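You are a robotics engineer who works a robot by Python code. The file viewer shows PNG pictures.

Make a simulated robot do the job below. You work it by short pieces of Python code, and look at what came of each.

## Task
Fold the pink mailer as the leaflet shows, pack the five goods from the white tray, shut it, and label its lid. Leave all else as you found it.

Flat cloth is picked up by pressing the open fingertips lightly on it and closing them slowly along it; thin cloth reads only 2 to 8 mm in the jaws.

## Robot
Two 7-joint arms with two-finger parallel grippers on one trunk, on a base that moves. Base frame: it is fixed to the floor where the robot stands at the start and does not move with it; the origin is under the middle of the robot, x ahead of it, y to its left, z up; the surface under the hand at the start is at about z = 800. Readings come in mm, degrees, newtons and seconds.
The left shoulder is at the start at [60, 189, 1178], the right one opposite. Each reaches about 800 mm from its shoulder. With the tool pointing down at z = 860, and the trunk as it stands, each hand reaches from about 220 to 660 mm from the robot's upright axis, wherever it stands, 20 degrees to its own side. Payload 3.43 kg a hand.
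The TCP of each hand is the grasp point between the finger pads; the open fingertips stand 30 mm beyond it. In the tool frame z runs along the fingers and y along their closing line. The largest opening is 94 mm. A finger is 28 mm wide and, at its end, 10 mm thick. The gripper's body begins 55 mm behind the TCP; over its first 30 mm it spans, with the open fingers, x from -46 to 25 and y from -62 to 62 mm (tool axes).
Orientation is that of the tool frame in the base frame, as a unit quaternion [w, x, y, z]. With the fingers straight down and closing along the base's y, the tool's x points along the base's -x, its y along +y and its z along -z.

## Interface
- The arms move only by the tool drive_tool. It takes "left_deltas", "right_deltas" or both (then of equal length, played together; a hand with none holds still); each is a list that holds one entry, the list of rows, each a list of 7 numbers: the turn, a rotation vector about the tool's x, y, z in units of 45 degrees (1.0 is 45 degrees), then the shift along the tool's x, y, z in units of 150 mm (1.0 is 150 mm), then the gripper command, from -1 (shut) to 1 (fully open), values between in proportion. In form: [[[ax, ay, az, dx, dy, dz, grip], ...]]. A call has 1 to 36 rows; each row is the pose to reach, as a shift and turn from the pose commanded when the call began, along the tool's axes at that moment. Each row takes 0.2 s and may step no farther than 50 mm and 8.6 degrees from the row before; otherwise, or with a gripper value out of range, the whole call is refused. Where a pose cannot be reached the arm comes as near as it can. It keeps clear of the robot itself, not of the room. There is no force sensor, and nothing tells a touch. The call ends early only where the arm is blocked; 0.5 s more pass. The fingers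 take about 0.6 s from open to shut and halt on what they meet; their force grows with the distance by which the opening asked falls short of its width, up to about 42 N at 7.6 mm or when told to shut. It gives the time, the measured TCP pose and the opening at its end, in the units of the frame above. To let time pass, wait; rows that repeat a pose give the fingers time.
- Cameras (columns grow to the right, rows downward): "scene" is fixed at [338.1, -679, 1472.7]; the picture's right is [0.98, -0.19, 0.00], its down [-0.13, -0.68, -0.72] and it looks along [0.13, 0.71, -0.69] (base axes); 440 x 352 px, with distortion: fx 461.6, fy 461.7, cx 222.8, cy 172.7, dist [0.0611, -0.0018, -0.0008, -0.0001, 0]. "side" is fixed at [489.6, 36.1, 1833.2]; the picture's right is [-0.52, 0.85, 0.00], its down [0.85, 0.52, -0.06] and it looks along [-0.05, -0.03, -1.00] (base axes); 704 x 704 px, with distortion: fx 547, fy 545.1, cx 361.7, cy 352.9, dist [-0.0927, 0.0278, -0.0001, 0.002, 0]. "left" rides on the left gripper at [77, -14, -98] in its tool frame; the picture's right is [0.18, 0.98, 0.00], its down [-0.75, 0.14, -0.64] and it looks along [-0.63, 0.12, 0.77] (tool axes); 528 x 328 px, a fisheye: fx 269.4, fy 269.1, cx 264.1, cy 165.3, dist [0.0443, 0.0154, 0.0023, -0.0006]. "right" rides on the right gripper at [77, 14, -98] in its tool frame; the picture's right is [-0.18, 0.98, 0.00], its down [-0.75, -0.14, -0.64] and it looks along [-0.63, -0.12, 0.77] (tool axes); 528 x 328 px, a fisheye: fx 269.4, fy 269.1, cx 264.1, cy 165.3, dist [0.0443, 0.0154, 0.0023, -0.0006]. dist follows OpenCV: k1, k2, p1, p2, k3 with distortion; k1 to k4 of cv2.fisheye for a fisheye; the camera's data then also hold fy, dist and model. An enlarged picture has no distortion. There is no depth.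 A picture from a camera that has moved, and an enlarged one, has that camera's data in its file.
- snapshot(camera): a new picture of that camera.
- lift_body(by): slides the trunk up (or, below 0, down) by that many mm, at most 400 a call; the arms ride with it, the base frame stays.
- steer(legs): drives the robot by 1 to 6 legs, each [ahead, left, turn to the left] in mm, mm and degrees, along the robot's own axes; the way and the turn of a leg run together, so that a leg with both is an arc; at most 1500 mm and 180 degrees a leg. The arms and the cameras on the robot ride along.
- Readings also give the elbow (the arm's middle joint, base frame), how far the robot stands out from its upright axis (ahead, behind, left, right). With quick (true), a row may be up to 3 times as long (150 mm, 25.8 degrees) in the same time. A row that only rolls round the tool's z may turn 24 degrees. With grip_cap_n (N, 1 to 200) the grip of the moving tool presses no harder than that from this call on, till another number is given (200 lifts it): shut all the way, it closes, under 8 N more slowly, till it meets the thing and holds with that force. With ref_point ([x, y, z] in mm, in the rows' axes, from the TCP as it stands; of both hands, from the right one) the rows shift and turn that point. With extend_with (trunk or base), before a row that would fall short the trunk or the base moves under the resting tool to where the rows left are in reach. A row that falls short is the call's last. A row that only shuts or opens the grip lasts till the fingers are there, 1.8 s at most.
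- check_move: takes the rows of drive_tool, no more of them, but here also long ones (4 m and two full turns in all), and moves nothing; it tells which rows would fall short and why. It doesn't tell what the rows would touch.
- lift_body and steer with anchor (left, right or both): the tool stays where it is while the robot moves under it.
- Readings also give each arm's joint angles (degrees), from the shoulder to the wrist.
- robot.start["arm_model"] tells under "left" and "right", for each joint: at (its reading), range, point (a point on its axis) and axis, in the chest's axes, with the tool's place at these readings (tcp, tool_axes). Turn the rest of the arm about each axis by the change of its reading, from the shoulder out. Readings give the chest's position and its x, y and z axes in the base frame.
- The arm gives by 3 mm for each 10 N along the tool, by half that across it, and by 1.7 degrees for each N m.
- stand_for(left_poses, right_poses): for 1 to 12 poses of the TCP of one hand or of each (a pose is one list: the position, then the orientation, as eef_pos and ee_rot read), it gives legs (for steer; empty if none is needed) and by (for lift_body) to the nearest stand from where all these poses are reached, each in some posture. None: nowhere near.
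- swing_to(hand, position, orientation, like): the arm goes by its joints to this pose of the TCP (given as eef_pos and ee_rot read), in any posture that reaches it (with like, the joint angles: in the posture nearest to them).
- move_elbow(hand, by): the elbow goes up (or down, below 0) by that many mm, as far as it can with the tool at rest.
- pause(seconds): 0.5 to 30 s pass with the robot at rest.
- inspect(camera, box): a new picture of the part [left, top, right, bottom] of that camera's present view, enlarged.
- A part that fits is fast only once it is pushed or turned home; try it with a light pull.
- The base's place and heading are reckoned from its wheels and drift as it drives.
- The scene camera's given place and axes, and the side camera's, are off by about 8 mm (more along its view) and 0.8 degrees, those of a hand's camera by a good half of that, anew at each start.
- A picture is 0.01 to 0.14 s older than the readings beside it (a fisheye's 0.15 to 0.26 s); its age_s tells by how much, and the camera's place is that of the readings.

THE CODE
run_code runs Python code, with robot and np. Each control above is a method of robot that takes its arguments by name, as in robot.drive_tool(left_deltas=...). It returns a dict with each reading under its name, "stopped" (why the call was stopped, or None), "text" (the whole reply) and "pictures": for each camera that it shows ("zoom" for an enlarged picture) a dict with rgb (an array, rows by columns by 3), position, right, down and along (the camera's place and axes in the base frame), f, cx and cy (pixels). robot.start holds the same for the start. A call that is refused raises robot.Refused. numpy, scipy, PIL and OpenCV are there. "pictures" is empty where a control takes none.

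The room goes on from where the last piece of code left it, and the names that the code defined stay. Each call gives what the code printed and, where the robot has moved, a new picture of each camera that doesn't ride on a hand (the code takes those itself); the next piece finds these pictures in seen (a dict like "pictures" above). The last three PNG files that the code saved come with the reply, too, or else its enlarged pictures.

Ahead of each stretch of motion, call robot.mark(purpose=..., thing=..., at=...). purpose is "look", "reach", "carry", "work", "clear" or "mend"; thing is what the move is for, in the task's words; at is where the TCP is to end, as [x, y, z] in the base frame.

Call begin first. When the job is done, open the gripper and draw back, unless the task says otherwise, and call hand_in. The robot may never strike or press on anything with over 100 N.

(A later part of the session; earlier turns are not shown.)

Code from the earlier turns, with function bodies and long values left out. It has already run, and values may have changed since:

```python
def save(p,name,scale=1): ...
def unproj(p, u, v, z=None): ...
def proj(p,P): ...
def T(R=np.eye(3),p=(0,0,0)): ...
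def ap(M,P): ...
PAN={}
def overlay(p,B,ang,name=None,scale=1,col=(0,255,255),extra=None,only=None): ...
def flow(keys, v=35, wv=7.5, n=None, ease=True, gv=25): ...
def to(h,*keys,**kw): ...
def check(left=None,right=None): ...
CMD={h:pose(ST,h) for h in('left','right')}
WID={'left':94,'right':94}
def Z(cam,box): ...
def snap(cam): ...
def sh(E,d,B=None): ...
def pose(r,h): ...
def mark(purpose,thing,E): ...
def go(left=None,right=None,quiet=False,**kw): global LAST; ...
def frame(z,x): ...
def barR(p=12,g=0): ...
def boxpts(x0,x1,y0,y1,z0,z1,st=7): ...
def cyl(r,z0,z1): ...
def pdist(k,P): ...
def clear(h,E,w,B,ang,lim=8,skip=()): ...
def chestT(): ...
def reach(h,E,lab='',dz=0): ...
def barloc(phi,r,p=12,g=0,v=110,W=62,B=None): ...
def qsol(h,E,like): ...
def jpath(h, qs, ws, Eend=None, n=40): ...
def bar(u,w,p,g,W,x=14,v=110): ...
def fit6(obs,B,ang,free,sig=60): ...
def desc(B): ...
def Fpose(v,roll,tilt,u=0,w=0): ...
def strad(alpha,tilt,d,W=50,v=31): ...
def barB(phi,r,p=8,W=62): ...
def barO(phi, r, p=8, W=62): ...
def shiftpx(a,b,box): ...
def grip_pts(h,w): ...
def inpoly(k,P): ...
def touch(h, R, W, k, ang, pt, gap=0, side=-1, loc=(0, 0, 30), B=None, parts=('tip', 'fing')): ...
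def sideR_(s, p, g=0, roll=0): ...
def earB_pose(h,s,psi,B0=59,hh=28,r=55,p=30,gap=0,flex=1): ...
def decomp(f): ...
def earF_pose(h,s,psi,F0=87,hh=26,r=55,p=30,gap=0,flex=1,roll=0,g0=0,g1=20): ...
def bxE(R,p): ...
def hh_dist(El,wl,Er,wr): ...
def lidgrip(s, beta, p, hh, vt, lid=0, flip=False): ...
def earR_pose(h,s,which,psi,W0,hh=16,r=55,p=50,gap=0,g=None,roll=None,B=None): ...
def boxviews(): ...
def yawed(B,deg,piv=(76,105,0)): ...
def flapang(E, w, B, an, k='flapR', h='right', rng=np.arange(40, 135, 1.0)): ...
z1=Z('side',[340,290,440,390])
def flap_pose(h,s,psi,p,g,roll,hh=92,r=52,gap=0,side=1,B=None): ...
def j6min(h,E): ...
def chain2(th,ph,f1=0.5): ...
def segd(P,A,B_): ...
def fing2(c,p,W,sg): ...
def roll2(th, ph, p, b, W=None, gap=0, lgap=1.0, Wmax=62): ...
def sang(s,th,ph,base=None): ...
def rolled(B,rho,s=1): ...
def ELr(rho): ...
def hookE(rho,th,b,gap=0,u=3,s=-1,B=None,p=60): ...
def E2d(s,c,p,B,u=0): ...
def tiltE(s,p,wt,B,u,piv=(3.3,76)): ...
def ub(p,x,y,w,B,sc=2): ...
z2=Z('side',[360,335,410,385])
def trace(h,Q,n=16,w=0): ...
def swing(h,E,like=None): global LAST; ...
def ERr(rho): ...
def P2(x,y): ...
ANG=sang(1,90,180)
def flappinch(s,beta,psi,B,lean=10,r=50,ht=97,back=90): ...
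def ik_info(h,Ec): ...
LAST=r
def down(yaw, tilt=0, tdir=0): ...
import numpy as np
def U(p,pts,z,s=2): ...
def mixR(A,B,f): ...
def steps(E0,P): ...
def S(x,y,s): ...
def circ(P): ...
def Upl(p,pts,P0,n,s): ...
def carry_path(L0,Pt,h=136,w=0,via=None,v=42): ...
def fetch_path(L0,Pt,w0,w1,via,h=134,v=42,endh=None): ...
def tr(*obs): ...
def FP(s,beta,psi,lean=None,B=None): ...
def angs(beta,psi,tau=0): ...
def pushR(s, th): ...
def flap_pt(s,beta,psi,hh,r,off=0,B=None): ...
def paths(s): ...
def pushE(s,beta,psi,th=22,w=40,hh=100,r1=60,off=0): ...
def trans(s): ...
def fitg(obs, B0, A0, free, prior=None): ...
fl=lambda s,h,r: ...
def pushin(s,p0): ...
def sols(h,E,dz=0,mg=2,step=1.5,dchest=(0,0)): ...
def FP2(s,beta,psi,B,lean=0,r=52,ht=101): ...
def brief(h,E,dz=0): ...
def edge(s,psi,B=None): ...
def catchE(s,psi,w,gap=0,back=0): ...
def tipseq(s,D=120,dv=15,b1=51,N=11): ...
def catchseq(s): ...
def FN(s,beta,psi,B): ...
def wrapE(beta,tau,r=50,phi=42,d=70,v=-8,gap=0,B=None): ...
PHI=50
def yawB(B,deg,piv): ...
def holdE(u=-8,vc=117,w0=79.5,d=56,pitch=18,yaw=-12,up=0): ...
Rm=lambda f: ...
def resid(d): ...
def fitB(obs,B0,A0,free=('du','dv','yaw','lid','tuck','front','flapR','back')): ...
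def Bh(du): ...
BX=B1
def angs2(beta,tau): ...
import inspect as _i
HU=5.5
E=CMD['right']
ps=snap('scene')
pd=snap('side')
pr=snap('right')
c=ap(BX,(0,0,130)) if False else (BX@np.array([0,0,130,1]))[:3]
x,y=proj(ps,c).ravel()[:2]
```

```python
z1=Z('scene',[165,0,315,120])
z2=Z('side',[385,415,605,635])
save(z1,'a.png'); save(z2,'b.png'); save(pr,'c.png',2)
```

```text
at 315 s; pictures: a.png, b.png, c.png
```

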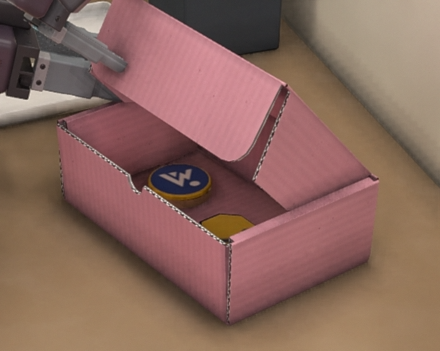

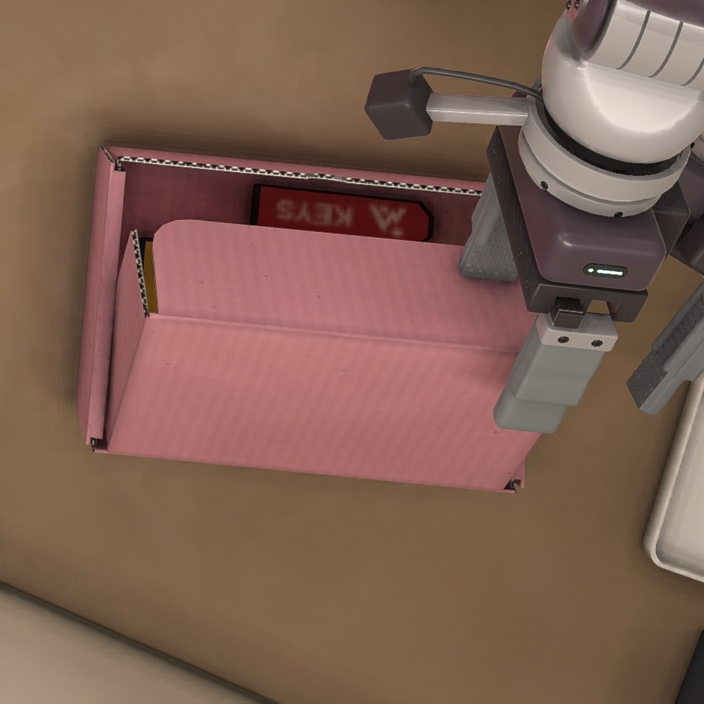

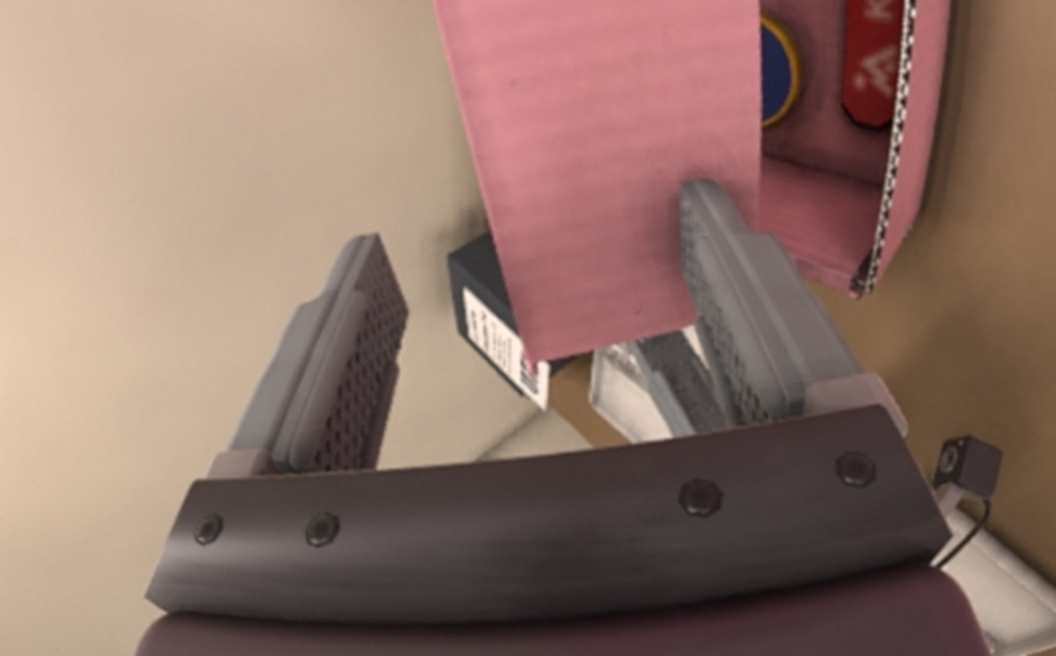

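```python
Bi=np.linalg.inv(BX)
def ray_uw(p,x,y,s):
    o=np.array(p['position'],float)
    r=unproj(p,x/s,y/s)
    return o,r
o,r=ray_uw(pr,483,180,2); print(o,r)
def uw(p,x,y,s):
    r=unproj(p,x/s,y/s)
    if isinstance(r,tuple): o,r=r
    else: o=np.array(p['position'],float)
    ob=(Bi@np.r_[o,1])[:3]; rb=Bi[:3,:3]@np.ravel(r)
    return ob,rb/np.linalg.norm(rb)
for nm,pts in dict(ridge=[(437,2),(483,180),(529,358)],tuckedge=[(759,2),(760,110),(757,215)],front=[(912,10),(896,150),(870,285)],lowtip=[(681,183),(688,275)],uptip=[(378,236),(408,315)]).items():
    for x,y in pts:
        ob,rb=uw(pr,x,y,2); print(nm,np.round(ob,1),'ang from -w: %.2f'%np.degrees(np.arctan2(rb[0],-rb[2])))
Eb=Bi@pose(LAST,'right')
cam=ob
for nm,pt in dict(low=(0,39,30),up=(0,-39,30)).items():
    P_=(Eb@np.r_[pt,1])[:3]; print(nm,np.round(P_,1),np.degrees(np.arctan2(P_[0]-cam[0],cam[2]-P_[2])))
for b in (45,46,47,48,49,50):
    H=np.array([76.17+HU-149.08*np.cos(np.radians(b)),76.67+149.08*np.sin(np.radians(b))])
    print(b,np.round(H,1),np.degrees(np.arctan2(H[0]-cam[0],cam[2]-H[1])))
print('scene ridge',[np.round(x,2) for x in uw(z1,286,88,1)])
print('side ridge',[np.round(x,2) for x in uw(z2,148,316,1)])
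for p,x,y in [(z1,286,88),(z2,148,316),(z1,374,178),(z2,107,452),(z1,228,242),(z2,105,150)]:
    ob,rb=uw(p,x,y,1); print(np.round(ob,1),np.round(rb,4))
print(Bi@np.r_[tr((z1,286,88,1),(z2,148,316,1))[0] if isinstance(tr((z1,286,88,1),(z2,148,316,1)),tuple) else tr((z1,286,88,1),(z2,148,316,1)),1])
```

```text
[ 465.09  284.64 1050.06] (array([ 465.09,  284.64, 1050.06]), array([ 0.56,  0.69, -0.47]))
ridge [-121.6   -0.1  248.6] ang from -w: 59.65
ridge [-121.6   -0.1  248.6] ang from -w: 59.62
ridge [-121.6   -0.1  248.6] ang from -w: 59.64
tuckedge [-121.6   -0.1  248.6] ang from -w: 28.42
tuckedge [-121.6   -0.1  248.6] ang from -w: 28.49
tuckedge [-121.6   -0.1  248.6] ang from -w: 28.51
front [-121.6   -0.1  248.6] ang from -w: 14.03
front [-121.6   -0.1  248.6] ang from -w: 14.07
front [-121.6   -0.1  248.6] ang from -w: 14.10
lowtip [-121.6   -0.1  248.6] ang from -w: 37.32
lowtip [-121.6   -0.1  248.6] ang from -w: 36.82
uptip [-121.6   -0.1  248.6] ang from -w: 72.95
uptip [-121.6   -0.1  248.6] ang from -w: 73.14
low [-43.6  70.6 149.3] 38.151985064475845
up [  7.   70.4 208.6] 72.73154425646534
45 [-23.7 182.1] 55.79867777884414
46 [-21.9 183.9] 57.028262159879695
47 [-20.  185.7] 58.240875520511246
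48 [-18.1 187.5] 59.43401222792516
49 [-16.1 189.2] 60.605353127685305
50 [-14.2 190.9] 61.75277981021466
scene ridge [array([-652.06, -805.03,  663.38]), array([ 0.6 ,  0.66, -0.45])]
side ridge [array([-207.07, -234.64, 1020.72]), array([ 0.22,  0.14, -0.97])]
[-652.1 -805.   663.4] [ 0.6   0.66 -0.45]
[-207.1 -234.6 1020.7] [ 0.22  0.14 -0.97]
[-652.1 -805.   663.4] [ 0.63  0.59 -0.5 ]
[-207.1 -234.6 1020.7] [ 0.29  0.13 -0.95]
[-652.1 -805.   663.4] [ 0.54  0.64 -0.55]
[-207.1 -234.6 1020.7] [ 0.13  0.11 -0.99]
[ -19.44 -109.44  183.72    1.  ]
at 315 s; pictures: none, as the robot has not moved
```

```python
def lidE(beta,phi,d=44,s=16,v=71,dn=0,B=None):
    B=Bh(HU) if B is None else B
    b,p=np.radians([beta,phi])
    f=np.array([np.sin(p),0,-np.cos(p)]); n=np.array([np.cos(p),0,np.sin(p)])
    H=np.array([76.17-149.08*np.cos(b),v,76.67+149.08*np.sin(b)])
    Uu=H+s*np.array([np.cos(b),0,-np.sin(b)])+(1.15+dn)*np.array([np.sin(b),0,np.cos(b)])
    return B@T(frame(f,(0,-1,0)),Uu-n*d/2-30*f)
def lidinfo(beta,phi,d=44,s=16):
    E=Bi@lidE(beta,phi,d,s); L=(E@np.array([0,d/2,30,1]))[[0,2]]; Lo=(E@np.array([0,d/2+10,30,1]))[[0,2]]
    b=np.radians(beta); H=np.array([76.17+HU-149.08*np.cos(b),76.67+149.08*np.sin(b)])
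    D=L-H; r=np.linalg.norm(D); a=np.arctan2(-D[0],-D[1])-1.15/r
    tip=H+71*np.array([-np.sin(a),-np.cos(a)])
    return dict(tau=round(beta+90-np.degrees(a),1),r=round(r,1),L=np.round(L,1),Lo=np.round(Lo,1),tip=np.round(tip,1))
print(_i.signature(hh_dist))
for b,ph in [(47,37),(43,41),(38,46),(33,51),(28,55),(24,54),(20,46),(15,38),(8,30),(0,25)]:
    E=lidE(b,ph)
    print(b,ph,lidinfo(b,ph),brief('right',E),np.round(hh_dist(CMD['left'],56,E,44),1) if True else '')
```

```text
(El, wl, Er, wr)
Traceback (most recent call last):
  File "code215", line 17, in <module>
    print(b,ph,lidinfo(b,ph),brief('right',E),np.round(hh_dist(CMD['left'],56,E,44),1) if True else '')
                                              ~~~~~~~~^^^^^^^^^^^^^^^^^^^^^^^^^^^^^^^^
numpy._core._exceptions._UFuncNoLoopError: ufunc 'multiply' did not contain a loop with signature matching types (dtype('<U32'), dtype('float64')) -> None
at 315 s; pictures: none, as the robot has not moved
```

```python
for b,ph in [(47,37),(43,41),(38,46),(33,51),(28,55),(24,54),(20,46),(15,38),(8,30),(0,25)]:
    E=lidE(b,ph)
    print(b,ph,lidinfo(b,ph),brief('right',E),hh_dist(CMD['left'],56,E,44))
print(hh_dist(CMD['left'],56,CMD['right'],78))
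print({k:LAST[k] for k in LAST if 'joint' in k or 'chest' in k})
```

```text
47 37 {'tau': np.float64(106.5), 'r': np.float64(44.1), 'L': array([-43.4, 148.3]), 'Lo': array([-51.4, 142.3]), 'tip': array([-56.1, 124.5])} p30[33 -16 -110]>p48[116 -9 164] (np.float64(50.6), 'fing-', 'tip+')
43 41 {'tau': np.float64(106.5), 'r': np.float64(44.1), 'L': array([-48.1, 139.4]), 'Lo': array([-55.6, 132.8]), 'tip': array([-59.1, 114.8])} p25[24 -23 -101]>p46[84 -9 -163] (np.float64(47.0), 'fing-', 'tip+')
38 46 {'tau': np.float64(106.5), 'r': np.float64(44.1), 'L': array([-53.1, 127.9]), 'Lo': array([-60. , 120.7]), 'tip': array([-61.9, 102.4])} p19[20 -34 -96]>p45[57 -13 -135] (np.float64(44.4), 'fing-', 'tip+')
33 51 {'tau': np.float64(106.5), 'r': np.float64(44.1), 'L': array([-57. , 115.9]), 'Lo': array([-63.3, 108.1]), 'tip': array([-63.6,  89.8])} p13[18 -45 -92]>p39[36 -22 -113] (np.float64(43.3), 'fing-', 'tip+')
28 55 {'tau': np.float64(105.5), 'r': np.float64(43.8), 'L': array([-60.5, 104.1]), 'Lo': array([-66.3,  95.9]), 'tip': array([-65.3,  77.3])} p9[17 -53 -90]>p34[29 -29 -106] (np.float64(42.9), 'body', 'hous')
24 54 {'tau': np.float64(100.8), 'r': np.float64(42.4), 'L': array([-65.3,  96.3]), 'Lo': array([-71.2,  88.2]), 'tip': array([-70.7,  68.2])} p7[17 -53 -90]>p33[28 -30 -105] (np.float64(42.4), 'body', 'hous')
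20 46 {'tau': np.float64(88.9), 'r': np.float64(39.1), 'L': array([-73.6,  91.6]), 'Lo': array([-80.5,  84.4]), 'tip': array([-84. ,  61.4])} p12[18 -41 -92]>p37[40 -18 -116] (np.float64(39.7), 'fing-', 'tip-')
15 38 {'tau': np.float64(74.7), 'r': np.float64(35.6), 'L': array([-81.3,  85.1]), 'Lo': array([-89.1,  79. ]), 'tip': array([-98.1,  53.9])} p16[20 -29 -95]>p42[76 -10 -153] (np.float64(37.5), 'fing-', 'tip-')
8 30 {'tau': np.float64(56.3), 'r': np.float64(32.0), 'L': array([-88.1,  74.3]), 'Lo': array([-96.7,  69.3]), 'tip': array([-113.2,   44.4])} p21[26 -17 -102]>p40[117 -8 165] (np.float64(37.7), 'fing-', 'tip-')
0 25 {'tau': np.float64(38.4), 'r': np.float64(29.6), 'L': array([-91.3,  59.2]), 'Lo': array([-100.4,   55. ]), 'tip': array([-123.1,   32.6])} p24[38 -9 -115]>p34[114 -6 168] (np.float64(32.1), 'body', 'hous')
(np.float64(48.2), 'fing-', 'tip+')
{'left_joint angles': [-0.6, 44.8, 75.4, 58.0, -7.9, -71.2, 0.8], 'right_joint angles': [-32.6, 32.2, 43.2, 82.0, 25.5, -28.5, -102.7], "right joints allow a turn about the tool's z of": [320.0, -70.0], 'chest position': [-10.2, 239.0, 1226.7], 'chest axes': [[0.9909, 0.1345, -0.0008], [-0.1345, 0.9909, -0.0005], [0.0007, 0.0006, 1.0]]}
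at 315 s; pictures: none, as the robot has not moved
```

```python
P=[]
for ph,d in [(47,74),(43,68),(40,61),(39,53),(39,46)]:
    P.append((wrapE(47,108,r=44,d=d,phi=ph,v=71,B=Bh(HU)),d))
for b,ph in [(46,39.5),(44,41),(41.5,43),(39,45.5),(37,47.5),(36,48.5)]:
    P.append((lidE(b,ph,d=42,s=14),42))
print(steps(CMD['right'],P)); print(lidinfo(46,39.5,42,14),lidinfo(36,48.5,42,14))
print(check(right=P))
```

```text
[(1.0, 3.0), (3.0, 4.0), (3.0, 3.0), (4.0, 1.0), (4.0, 0.0), (3.0, 0.5), (6.0, 1.5), (7.0, 2.0), (7.0, 2.5), (6.0, 2.0), (3.0, 1.0)]
{'tau': np.float64(106.3), 'r': np.float64(42.1), 'L': array([-43.7, 147.9]), 'Lo': array([-51.5, 141.6]), 'tip': array([-57.1, 122.2])} {'tau': np.float64(105.4), 'r': np.float64(41.9), 'L': array([-54.8, 125.5]), 'Lo': array([-61.4, 118.1]), 'tip': array([-64. ,  97.9])}
11 rows: every row is in reach
None
at 315 s; pictures: scene, side
```

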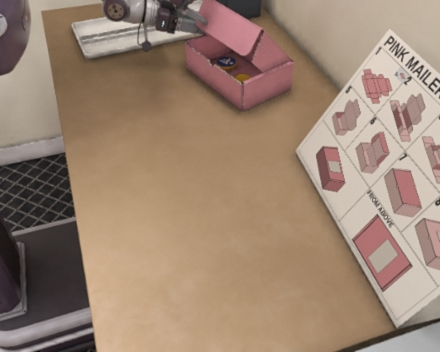

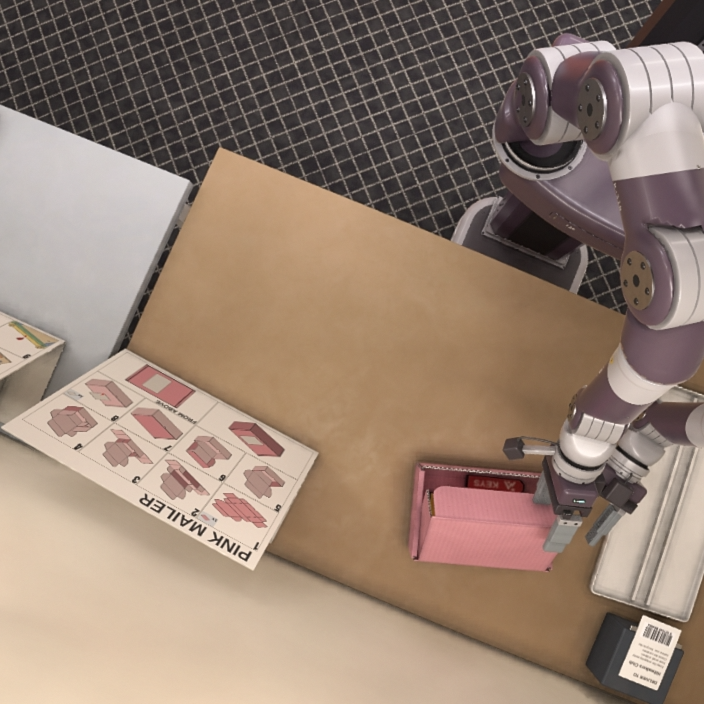

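```python
mark('work','lid of the pink mailer',P[-1][0])
r_=go(right=P)
print(np.round((np.linalg.inv(BX)@pose(LAST,'right'))[:3,3]-(np.linalg.inv(BX)@CMD['right'])[:3,3],1))
pr=snap('right'); z1=Z('scene',[165,0,315,120]); z2=Z('side',[385,415,605,635])
save(z1,'a.png',2); save(z2,'b.png'); save(pr,'c.png',2)
```

```text
left box [-18.3 162.5  99.1] err [-0.7  0.8  2.5] rot [-0.8 -0.6  0.2] w 55.5 q [ -1  45  76  58  -8 -71   1]
right box [-64.5  69.7 162.7] err [-1.2 -1.3  1.6] rot [-0.3  0.1  0. ] w 42.6 q [-33  34  47  82  23 -32 -99]
t 317.5 chest z 1226.7 stopped None
[-1.2 -1.3  1.6]
at 317 s; pictures: scene, side, a.png, b.png, c.png
```

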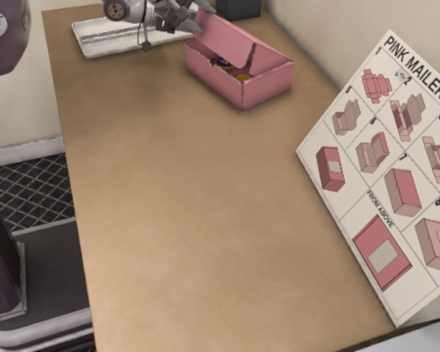

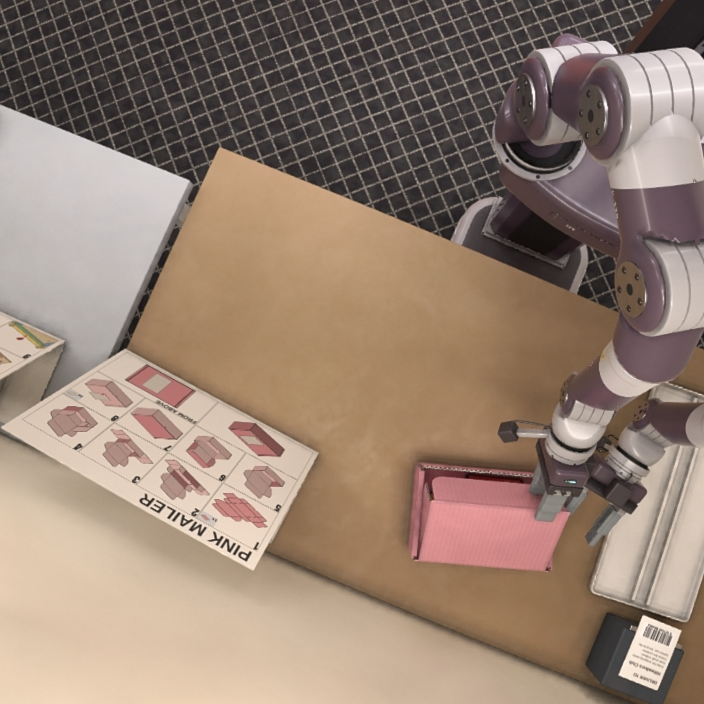

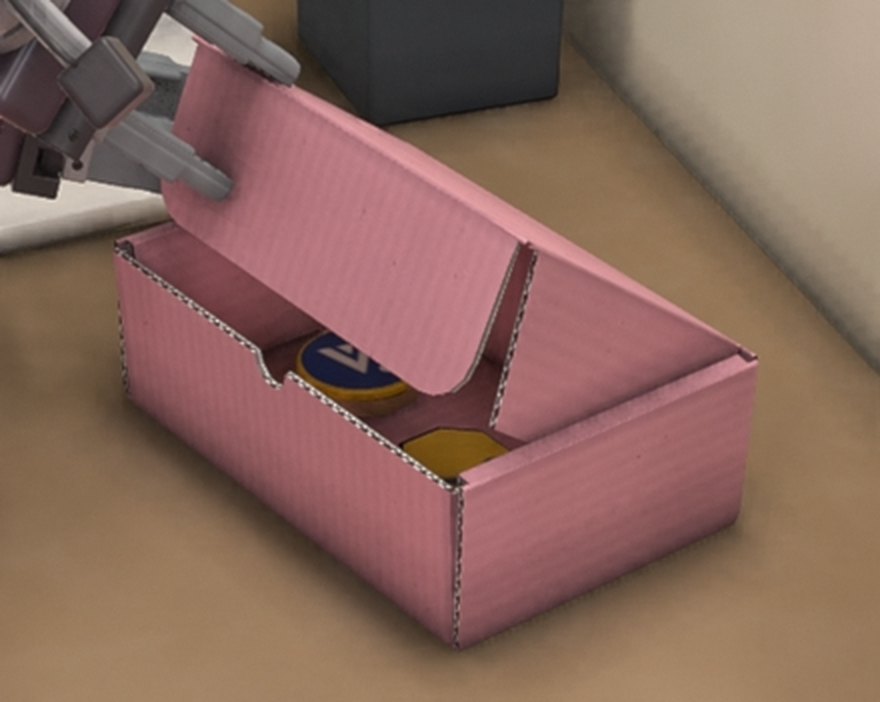

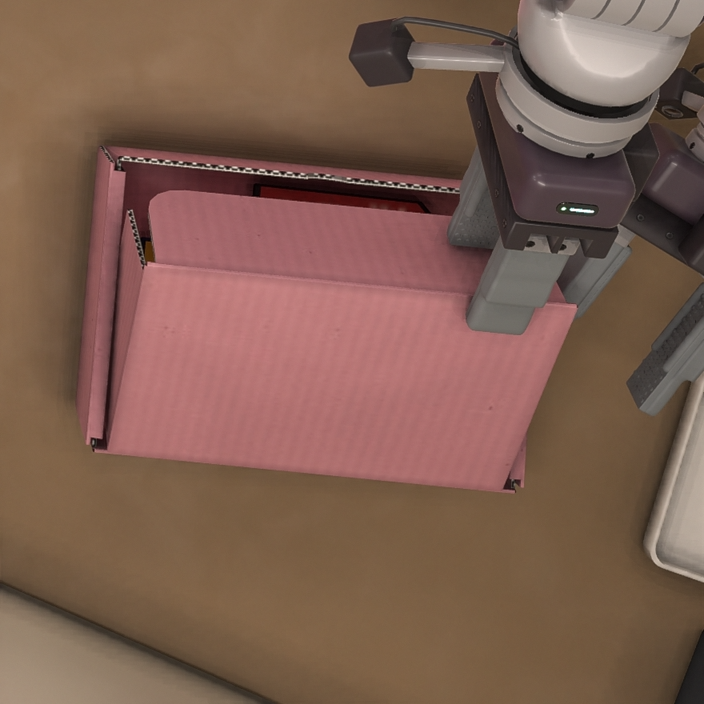

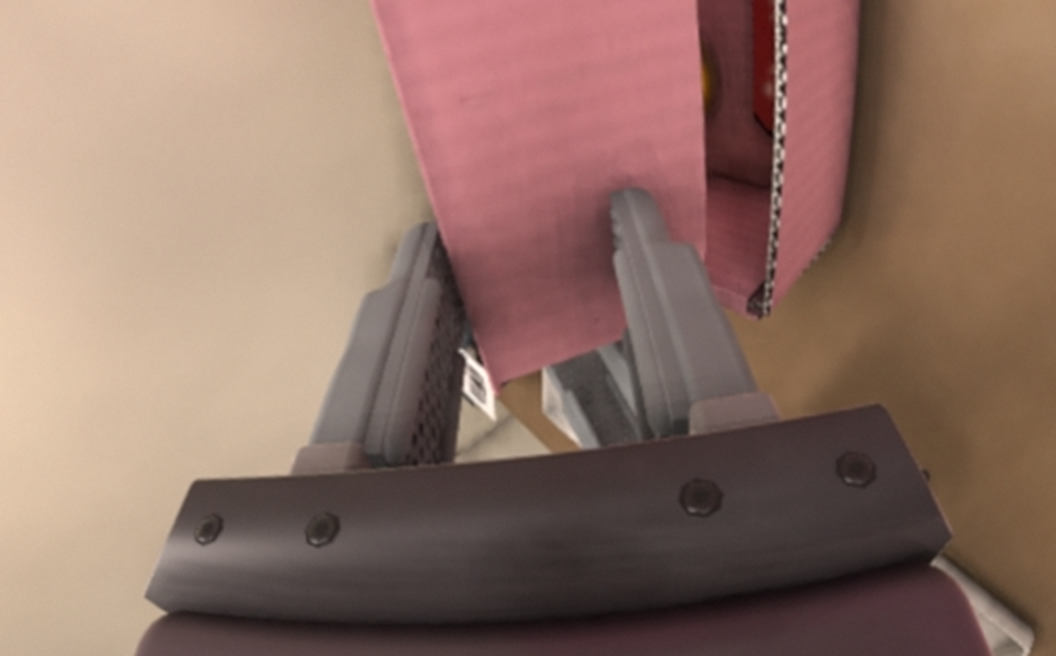

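```python
def isect2(a,b):
    (o1,r1),(o2,r2)=a,b
    A=np.array([[r1[0],-r2[0]],[r1[2],-r2[2]]]); t=np.linalg.solve(A,[o2[0]-o1[0],o2[2]-o1[2]])
    return np.round((o1+t[0]*r1)[[0,2]],1)
print('ridge',isect2(uw(pr,430,200,2),uw(z2,300,282,1)), isect2(uw(z1,521,241,2),uw(z2,146,265,1)))
print('tuck edge',isect2(uw(pr,703,120,2),uw(z2,300,203,1)), isect2(uw(z1,300,312,2),uw(z2,300,203,1)))
print('front top',isect2(uw(pr,776,150,2),uw(z2,250,170,1)), isect2(uw(z1,370,432,2),uw(z2,250,170,1)))
for b,ph in [(33,51.5),(30,54),(27,56),(24,55),(21,50),(18,44)]:
    print(b,lidinfo(b,ph,42,14))
```

```text
ridge [-39.1 165.3] [-39.7 162.2]
tuck edge [-69.  102.2] [-68.1  96.1]
front top [-82.2  87.3] [-80.8  76.2]
33 {'tau': np.float64(105.4), 'r': np.float64(41.9), 'L': array([-57.1, 118.3]), 'Lo': array([-63.4, 110.5]), 'tip': array([-64.9,  90.2])}
30 {'tau': np.float64(104.9), 'r': np.float64(41.7), 'L': array([-59.4, 111.2]), 'Lo': array([-65.3, 103.1]), 'tip': array([-65.9,  82.7])}
27 {'tau': np.float64(103.9), 'r': np.float64(41.5), 'L': array([-61.7, 104.2]), 'Lo': array([-67.2,  95.9]), 'tip': array([-67.2,  75.2])}
24 {'tau': np.float64(100.1), 'r': np.float64(40.5), 'L': array([-65.4,  98.3]), 'Lo': array([-71.1,  90.1]), 'tip': array([-71.6,  68.4])}
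21 {'tau': np.float64(92.2), 'r': np.float64(38.6), 'L': array([-71.,  94.]), 'Lo': array([-77.5,  86.3]), 'tip': array([-80.4,  62.9])}
18 {'tau': np.float64(82.8), 'r': np.float64(36.4), 'L': array([-76.7,  90.3]), 'Lo': array([-83.8,  83.4]), 'tip': array([-90.4,  58.5])}
at 317 s; pictures: none, as the robot has not moved
```

```python
P=[]
for b,ph,d in [(34,50.5,42),(31,53,42),(28,55.5,42),(25.5,56,42),(23,54,42),(21,49,42),(19.5,44,46),(17.5,39,51),(14.5,36,55),(11,34,55),(7.5,33,55),(4.5,33,55),(2,33,55),(0,33,55),(-1.2,33,55)]:
    P.append((lidE(b,ph,d=d,s=14),d)); print(b,{k:v for k,v in lidinfo(b,ph,d,14).items() if k in('L','Lo')},hh_dist(CMD['left'],56,P[-1][0],d)[0])
print(steps(CMD['right'],P))
print(robot.check_move(right_deltas=[[[0]*6+[0]]])['text'][:10] if False else '')
print([brief('right',p[0]) for p in P[-4:]])
```

```text
34 {'L': array([-56.4, 120.8]), 'Lo': array([-62.7, 113. ])} 43.7
31 {'L': array([-58.8, 113.7]), 'Lo': array([-64.8, 105.7])} 44.0
28 {'L': array([-60.8, 106.5]), 'Lo': array([-66.5,  98.2])} 43.7
25.5 {'L': array([-63.2, 101. ]), 'Lo': array([-68.8,  92.8])} 43.2
23 {'L': array([-66.9,  96.5]), 'Lo': array([-72.8,  88.4])} 42.5
21 {'L': array([-71.6,  94.5]), 'Lo': array([-78.1,  86.9])} 41.1
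19.5 {'L': array([-78.4,  90.9]), 'Lo': array([-85.6,  83.9])} 40.3
17.5 {'L': array([-86.4,  86.3]), 'Lo': array([-94.2,  80. ])} 39.2
14.5 {'L': array([-93.3,  79.3]), 'Lo': array([-101.4,   73.4])} 37.7
11 {'L': array([-96.3,  72.8]), 'Lo': array([-104.6,   67.2])} 37.5
7.5 {'L': array([-98.2,  65.5]), 'Lo': array([-106.6,   60. ])} 38.3
4.5 {'L': array([-99. ,  58.5]), 'Lo': array([-107.4,   53. ])} 35.7
2 {'L': array([-99.4,  52.6]), 'Lo': array([-107.8,   47.1])} 33.5
0 {'L': array([-99.5,  47.9]), 'Lo': array([-107.9,   42.4])} 32.3
-1.2 {'L': array([-99.5,  45. ]), 'Lo': array([-107.9,   39.6])} 31.9
[(6.0, 2.0), (8.0, 2.5), (9.0, 2.5), (6.0, 0.5), (5.0, 2.0), (2.0, 5.0), (3.0, 5.0), (4.0, 5.0), (7.0, 3.0), (7.0, 2.0), (8.0, 1.0), (7.0, 0.0), (6.0, 0.0), (5.0, 0.0), (3.0, 0.0)]

['p16[21 -24 -96]>p39[87 -8 -163]', 'p16[21 -24 -96]>p39[87 -8 -163]', 'p16[21 -24 -96]>p39[87 -8 -163]', 'p15[20 -25 -95]>p39[87 -8 -163]']
at 317 s; pictures: none, as the robot has not moved
```

```python
mark('work','lid of the pink mailer',P[-1][0])
r_=go(right=P)
pr=snap('right'); z1=Z('scene',[165,0,315,120]); z2=Z('side',[385,415,605,635])
save(z1,'a.png',2); save(z2,'b.png'); save(pr,'c.png',2)
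```

```text
left box [-18.4 162.5  99.2] err [-0.8  0.8  2.6] rot [-0.8 -0.6  0.2] w 55.5 q [ -1  45  76  58  -8 -71   1]
right box [-93.9  70.3  87.4] err [-1.1 -0.7  2.3] rot [-0.1 -0.3  0. ] w 55.4 q [ -33   44   43   78   27  -19 -103]
t 320.8 chest z 1226.7 stopped None
at 321 s; pictures: scene, side, a.png, b.png, c.png
```

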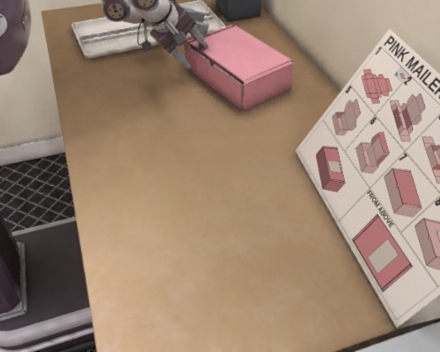

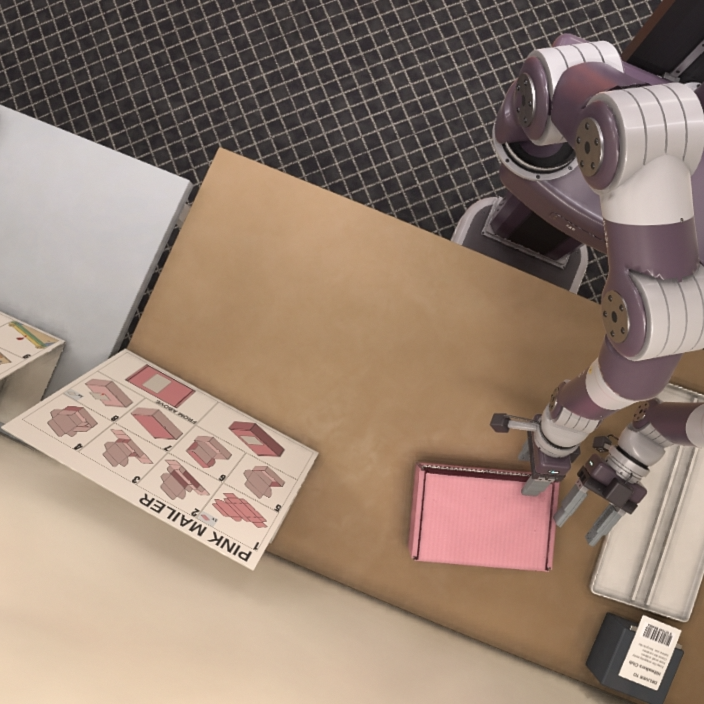

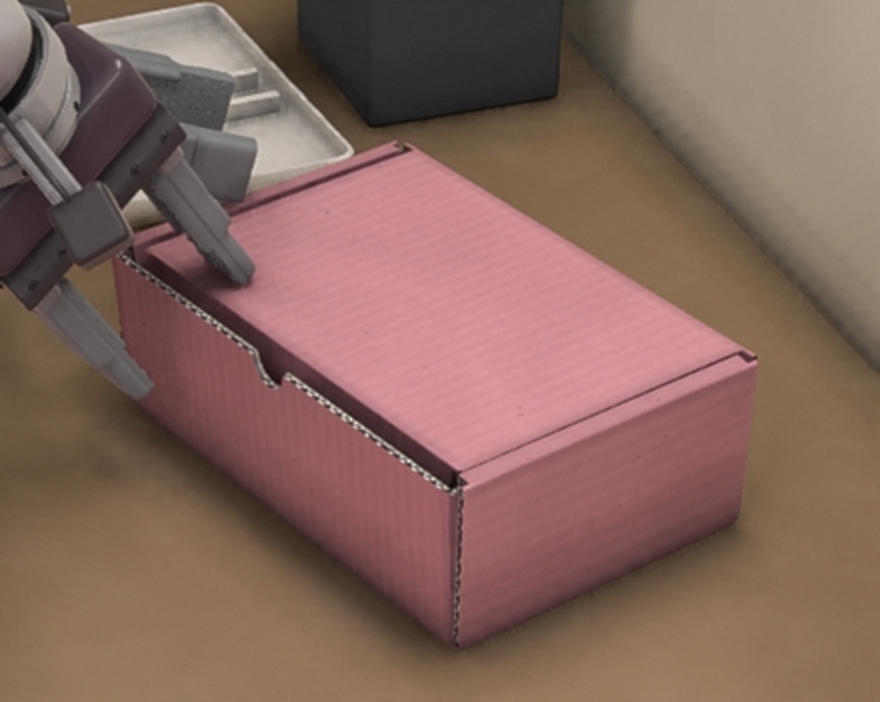

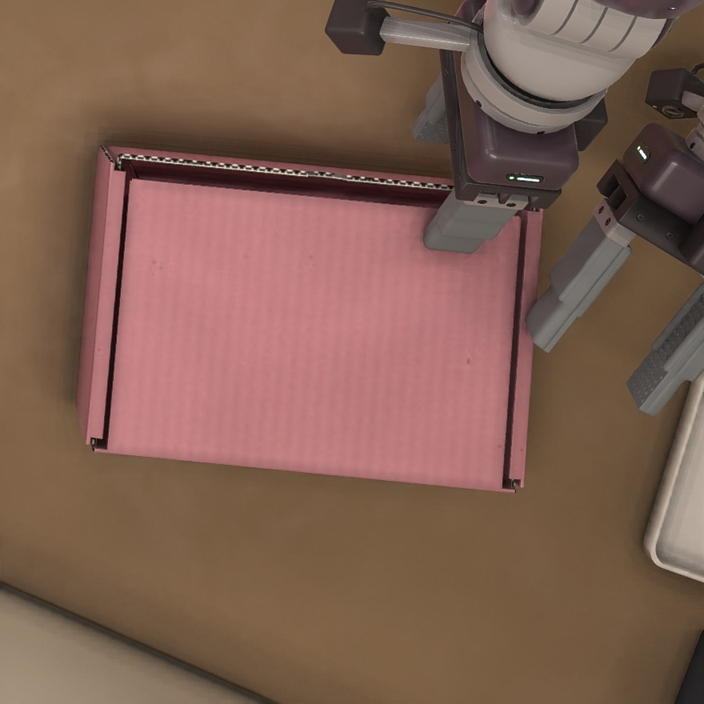

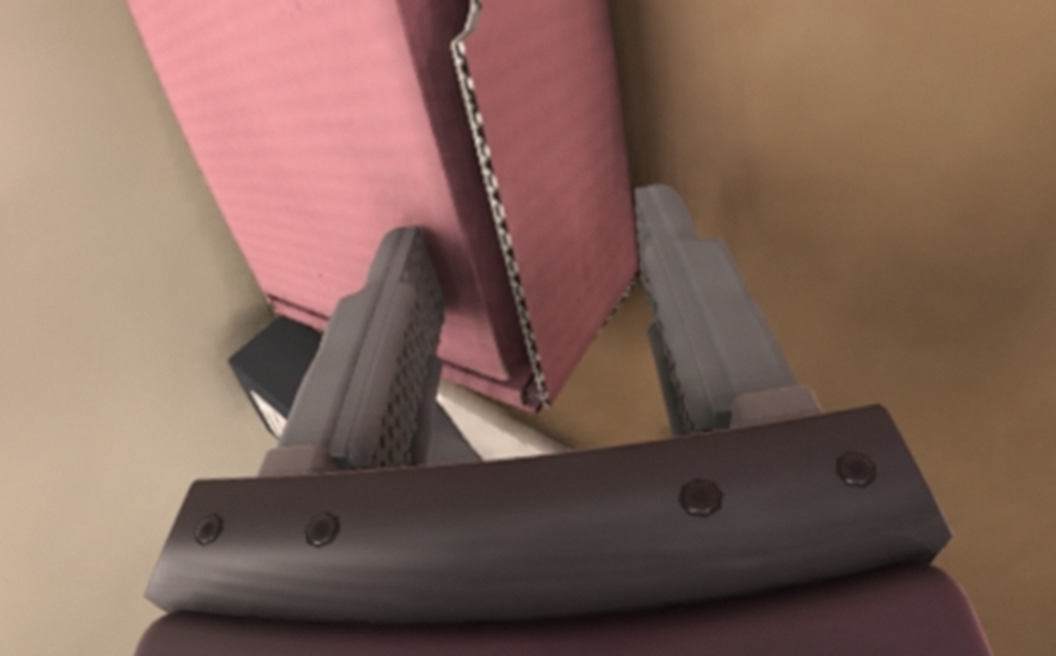

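```python
za=Z('side',[110,350,220,460]); zb=Z('scene',[330,180,440,310]); zc=Z('side',[584,600,704,704])
save(za,'a.png'); save(zb,'b.png',2); save(zc,'c.png')
```

```text
at 321 s; pictures: a.png, b.png, c.png
```

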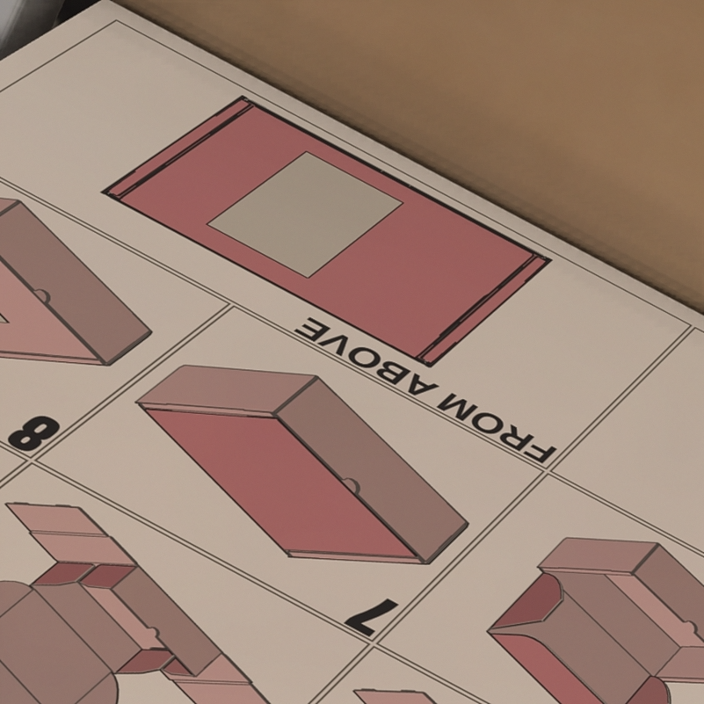

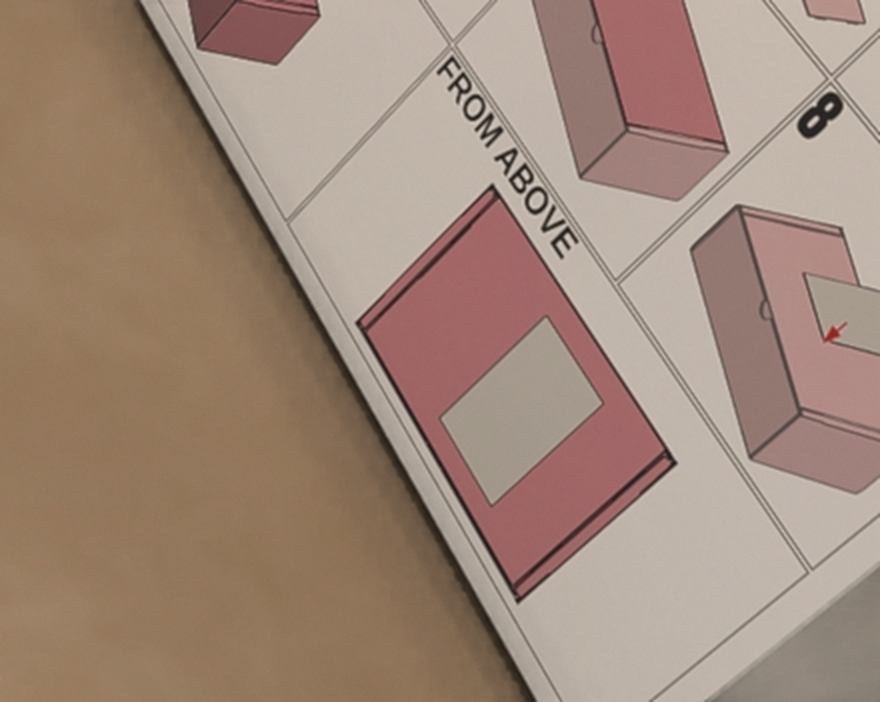

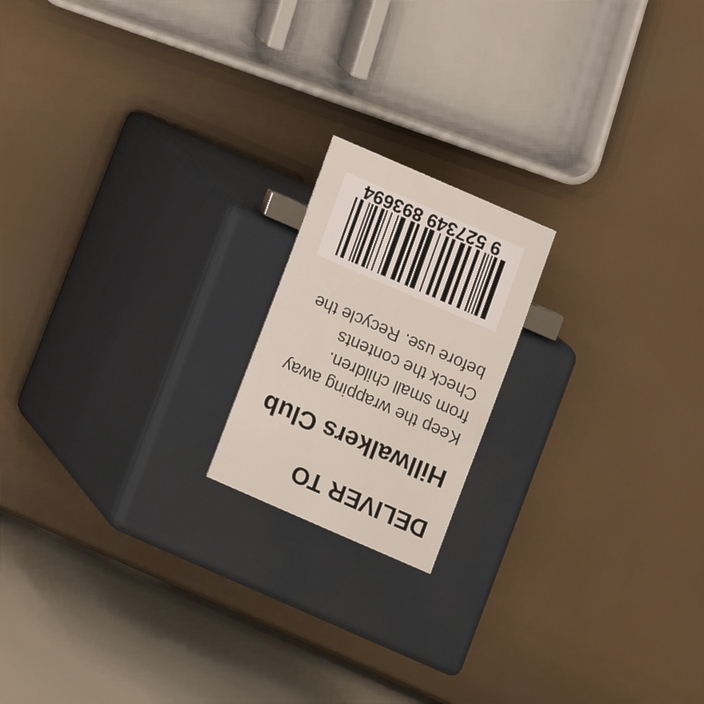

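```python
import cv2
print(PAN.keys() if hasattr(PAN,'keys') else PAN)
VO=122.0; UO=77.4
dst=np.float32([(UO,VO),(UO,-VO),(-UO,-VO),(-UO,VO)])
for src,lab in [([(493,186),(677,463),(518,602),(357,323)],[(549,317),(603,402),(491,506),(440,418)]),
                ([(431,367),(101,192),(243,96),(551,260)],[(309,278),(207,225),(307,151),(403,203)])]:
    Hm=cv2.getPerspectiveTransform(np.float32(src),dst)
    q=cv2.perspectiveTransform(np.float32([lab]),Hm)[0]; print(np.round(q,1),q.mean(0))
for z in (870,873,876):
    c=np.array([unproj(zc,x,y,z) for x,y in [(333,135),(556,232),(431,573),(207,476)]])
    print(z,np.round(c,1).tolist(),[round(np.linalg.norm(c[i]-c[(i+1)%4]),1) for i in range(4)],np.degrees(np.arctan2(*(c[3]-c[0]+c[2]-c[1])[[1,0]])))
print([np.round(unproj(zc,x,y,872),1) for x,y in [(268,190),(563,313),(263,215),(556,340),(232,207),(575,348)]])
print('box corners',[np.round((Bi@np.r_[unproj(z2,x,y,801.5+78),1])[:3],1) for x,y in [(129,179),(521,216),(503,489),(107,452),(120,158),(531,208),(89,441),(524,484)]])
```

```text
dict_keys(['floor', 'front', 'back', 'lid', 'tuck', 'earFL', 'earBL', 'sideL', 'spineL', 'innerL', 'flapL', 'earFR', 'earBR', 'sideR', 'spineR', 'innerR', 'flapR'])
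[[ 57.9  16.2]
 [ 57.  -56.7]
 [-57.7 -57.8]
 [-57.2  17.7]] [ -0.01 -20.15]
[[ 56.6  17.9]
 [ 57.6 -57.5]
 [-57.4 -58.3]
 [-56.5  17.6]] [  0.09 -20.07]
870 [[581.5, 669.0, 870.0], [571.1, 745.0, 870.0], [683.9, 761.8, 870.0], [694.7, 686.1, 870.0]] [np.float64(76.7), np.float64(114.1), np.float64(76.4), np.float64(114.4)] 8.540355170626244
873 [[581.3, 667.0, 873.0], [570.8, 742.8, 873.0], [683.3, 759.5, 873.0], [694.0, 684.1, 873.0]] [np.float64(76.5), np.float64(113.7), np.float64(76.2), np.float64(114.1)] 8.540355170626258
876 [[581.0, 665.0, 876.0], [570.6, 740.5, 876.0], [682.7, 757.2, 876.0], [693.4, 682.0, 876.0]] [np.float64(76.2), np.float64(113.3), np.float64(76.0), np.float64(113.7)] 8.540355170626302
[array([607. , 658.2, 872. ]), array([591.7, 757.5, 872. ]), array([614.7, 660.6, 872. ]), array([600.2, 759.7, 872. ]), array([617.6, 650.9, 872. ]), array([599.2, 766.1, 872. ])]
box corners [array([ -69.7, -110.8,   77.9]), array([-69.7, 109.5,  78.2]), array([ 80.4, 110.1,  78.1]), array([  80.7, -110.2,   77.7]), array([ -80.9, -116.9,   77.9]), array([-74.6, 114.8,  78.2]), array([  75.7, -120.7,   77.7]), array([ 76.6, 121.5,  78.1])]
at 321 s; pictures: none, as the robot has not moved
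```

```python
LA=np.radians(8.5); La=np.array([np.cos(LA),np.sin(LA),0]); Lb=np.array([-La[1],La[0],0])
LE=np.array([576.1,705.1,873.0])
def labR(yaw,pitch,side):
    y,p=np.radians([yaw,pitch]); z=np.array([np.cos(p)*np.cos(y),np.cos(p)*np.sin(y),-np.sin(p)])
    return frame(z,side*np.array([-np.sin(y),np.cos(y),0]))
def labE(depth=17,pitch=10,side=1,dz=0,dl=0):
    R=labR(8.5,pitch,side); tip=LE+La*depth+Lb*dl+np.array([0,0,dz])
    return T(R,tip-30*R[:,2])
def layE(depth=17,pitch=10,side=1,h=13,u0=-57,v=-20,B=None):
    B=BX if B is None else B
    R=labR(0,pitch,side); return B@T(R,np.array([u0+depth,v,78+h])-30*R[:,2])
for side in (1,-1):
    for pit in (6,10,15,20):
        print(side,pit,brief('left',labE(pitch=pit,side=side)),brief('left',labE(-25,pitch=pit,side=side)),brief('left',layE(pitch=pit,side=side)))
def pressE(u,v,h=0,phi=28,d=0,B=None):
    B=BX if B is None else B
    p=np.radians(phi); f=np.array([np.sin(p),0,-np.cos(p)]); n=np.array([np.cos(p),0,np.sin(p)])
    return B@T(frame(f,(0,-1,0)),np.array([u,v,77.8+h])+n*(d/2+10)-30*f)
for u,v,h in [(50,-20,0),(50,5,0),(50,-45,0),(-50,-20,0),(-50,-45,0),(0,-140,90)]:
    print(u,v,h,[brief('right',pressE(u,v,h,phi)) for phi in (20,28,36,45)])
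print([hh_dist(layE(),0,pressE(u,-20,0,ph),0) for u,ph in [(45,28),(20,28),(0,28),(45,40),(20,40)]])
```

```text
1 6 p22[-27 -70 -82]>p42[-33 -53 -71] p13[-29 -78 -86]>p36[-34 -59 -74] p16[63 -79 -98]>p39[69 -70 -119]
1 10 p22[-28 -66 -82]>p42[-34 -49 -70] p13[-29 -74 -86]>p37[-35 -54 -72] p16[63 -75 -98]>p40[71 -66 -121]
1 15 p22[-28 -61 -82]>p43[-37 -43 -68] p13[-29 -69 -86]>p39[-38 -48 -70] p16[64 -70 -98]>p42[74 -61 -124]
1 20 p24[-29 -55 -81]>p45[-41 -37 -64] p15[-29 -63 -85]>p40[-41 -42 -67] p18[64 -65 -100]>p43[78 -56 -127]
-1 6 p22[-27 -70 97]>p42[-33 -53 108] p13[-29 -78 93]>p36[-34 -59 105] p16[63 -79 81]>p39[69 -70 60]
-1 10 p22[-28 -66 97]>p42[-34 -49 109] p13[-29 -74 93]>p37[-35 -54 107] p16[63 -75 81]>p40[71 -66 58]
-1 15 p22[-28 -61 97]>p43[-37 -43 111] p13[-29 -69 93]>p39[-38 -48 109] p16[64 -70 81]>p42[74 -61 55]
-1 20 p24[-29 -55 98]>p45[-41 -37 115] p15[-29 -63 94]>p40[-41 -42 112] p18[64 -65 79]>p43[78 -56 52]
50 -20 0 ['-', '-', 'p40[16 -3 -105]>p42[31 -1 -120]', 'p33[3 -19 -92]>p51[36 -1 -125]']
50 5 0 ['-', '-', 'p40[42 -3 -128]>p42[62 -2 -148]', 'p33[9 -19 -96]>p54[116 -3 156]']
50 -45 0 ['-', '-', 'p40[-16 -3 -75]>p43[-93 0 2]', 'p33[-3 -19 -88]>p52[-92 -1 1]']
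-50 -20 0 ['-', 'p25[4 -9 -93]>p34[41 -1 -130]', 'p19[2 -23 -91]>p42[36 -1 -125]', 'p12[2 -40 -90]>p37[5 -14 -93]']
-50 -45 0 ['-', 'p25[-4 -9 -87]>p34[-39 -1 -52]', 'p19[-2 -23 -89]>p43[-93 -1 1]', 'p12[-2 -40 -89]>p37[-5 -15 -86]']
0 -140 90 ['-', '-', 'p39[-65 -8 -36]>p46[-115 -8 14]', 'p31[-28 -22 -74]>p57[-117 -11 17]']
[(np.float64(36.2), 'tip+', 'rail'), (np.float64(28.4), 'fing+', 'rail'), (np.float64(18.0), 'tip+', 'fing+'), (np.float64(18.1), 'tip+', 'rail'), (np.float64(9.1), 'fing+', 'rail')]
at 321 s; pictures: none, as the robot has not moved
```

```python
def upE(u,w,d,phi=33,v=71):
    p=np.radians(phi); f=np.array([np.sin(p),0,-np.cos(p)]); n=np.array([np.cos(p),0,np.sin(p)])
    return BX@T(frame(f,(0,-1,0)),np.array([u,v,w])-n*d/2-30*f)
print(np.round(Bi@CMD['right']@np.array([0,-27.5,30,1]),1))
P=[(upE(u,w,d),d) for u,w,d in [(-53.4,73,47),(-53.6,71.5,39),(-54.5,71,31),(-56.5,71,25),(-58.5,71,20),(-58.5,71,20)]]
for E,d in P: print(np.round((Bi@E@np.array([0,d/2,30,1]))[:3],1))
mark('work','lid and front wall of the pink mailer',P[-1][0])
r_=go(right=P)
pr=snap('right'); z1=Z('scene',[165,0,315,120]); z2=Z('side',[385,415,605,635])
save(z1,'a.png',2); save(z2,'b.png'); save(pr,'c.png',2)
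```

```text
[-53.4  71.   75.    1. ]
[-92.8  71.   47.4]
[-86.3  71.   50.3]
[-80.5  71.   54.1]
[-77.5  71.   57.4]
[-75.3  71.   60.1]
[-75.3  71.   60.1]
left box [-18.5 162.5  99.2] err [-0.9  0.9  2.6] rot [-0.8 -0.5  0.3] w 55.4 q [ -1  45  75  58  -8 -71   1]
right box [-82.7  71.   92.8] err [0.5 0.  2.1] rot [ 0.2 -0.2  0.1] w 20.1 q [ -32   45   41   77   28  -18 -104]
t 322.1 chest z 1227.3 stopped None
at 322 s; pictures: scene, side, a.png, b.png, c.png
```

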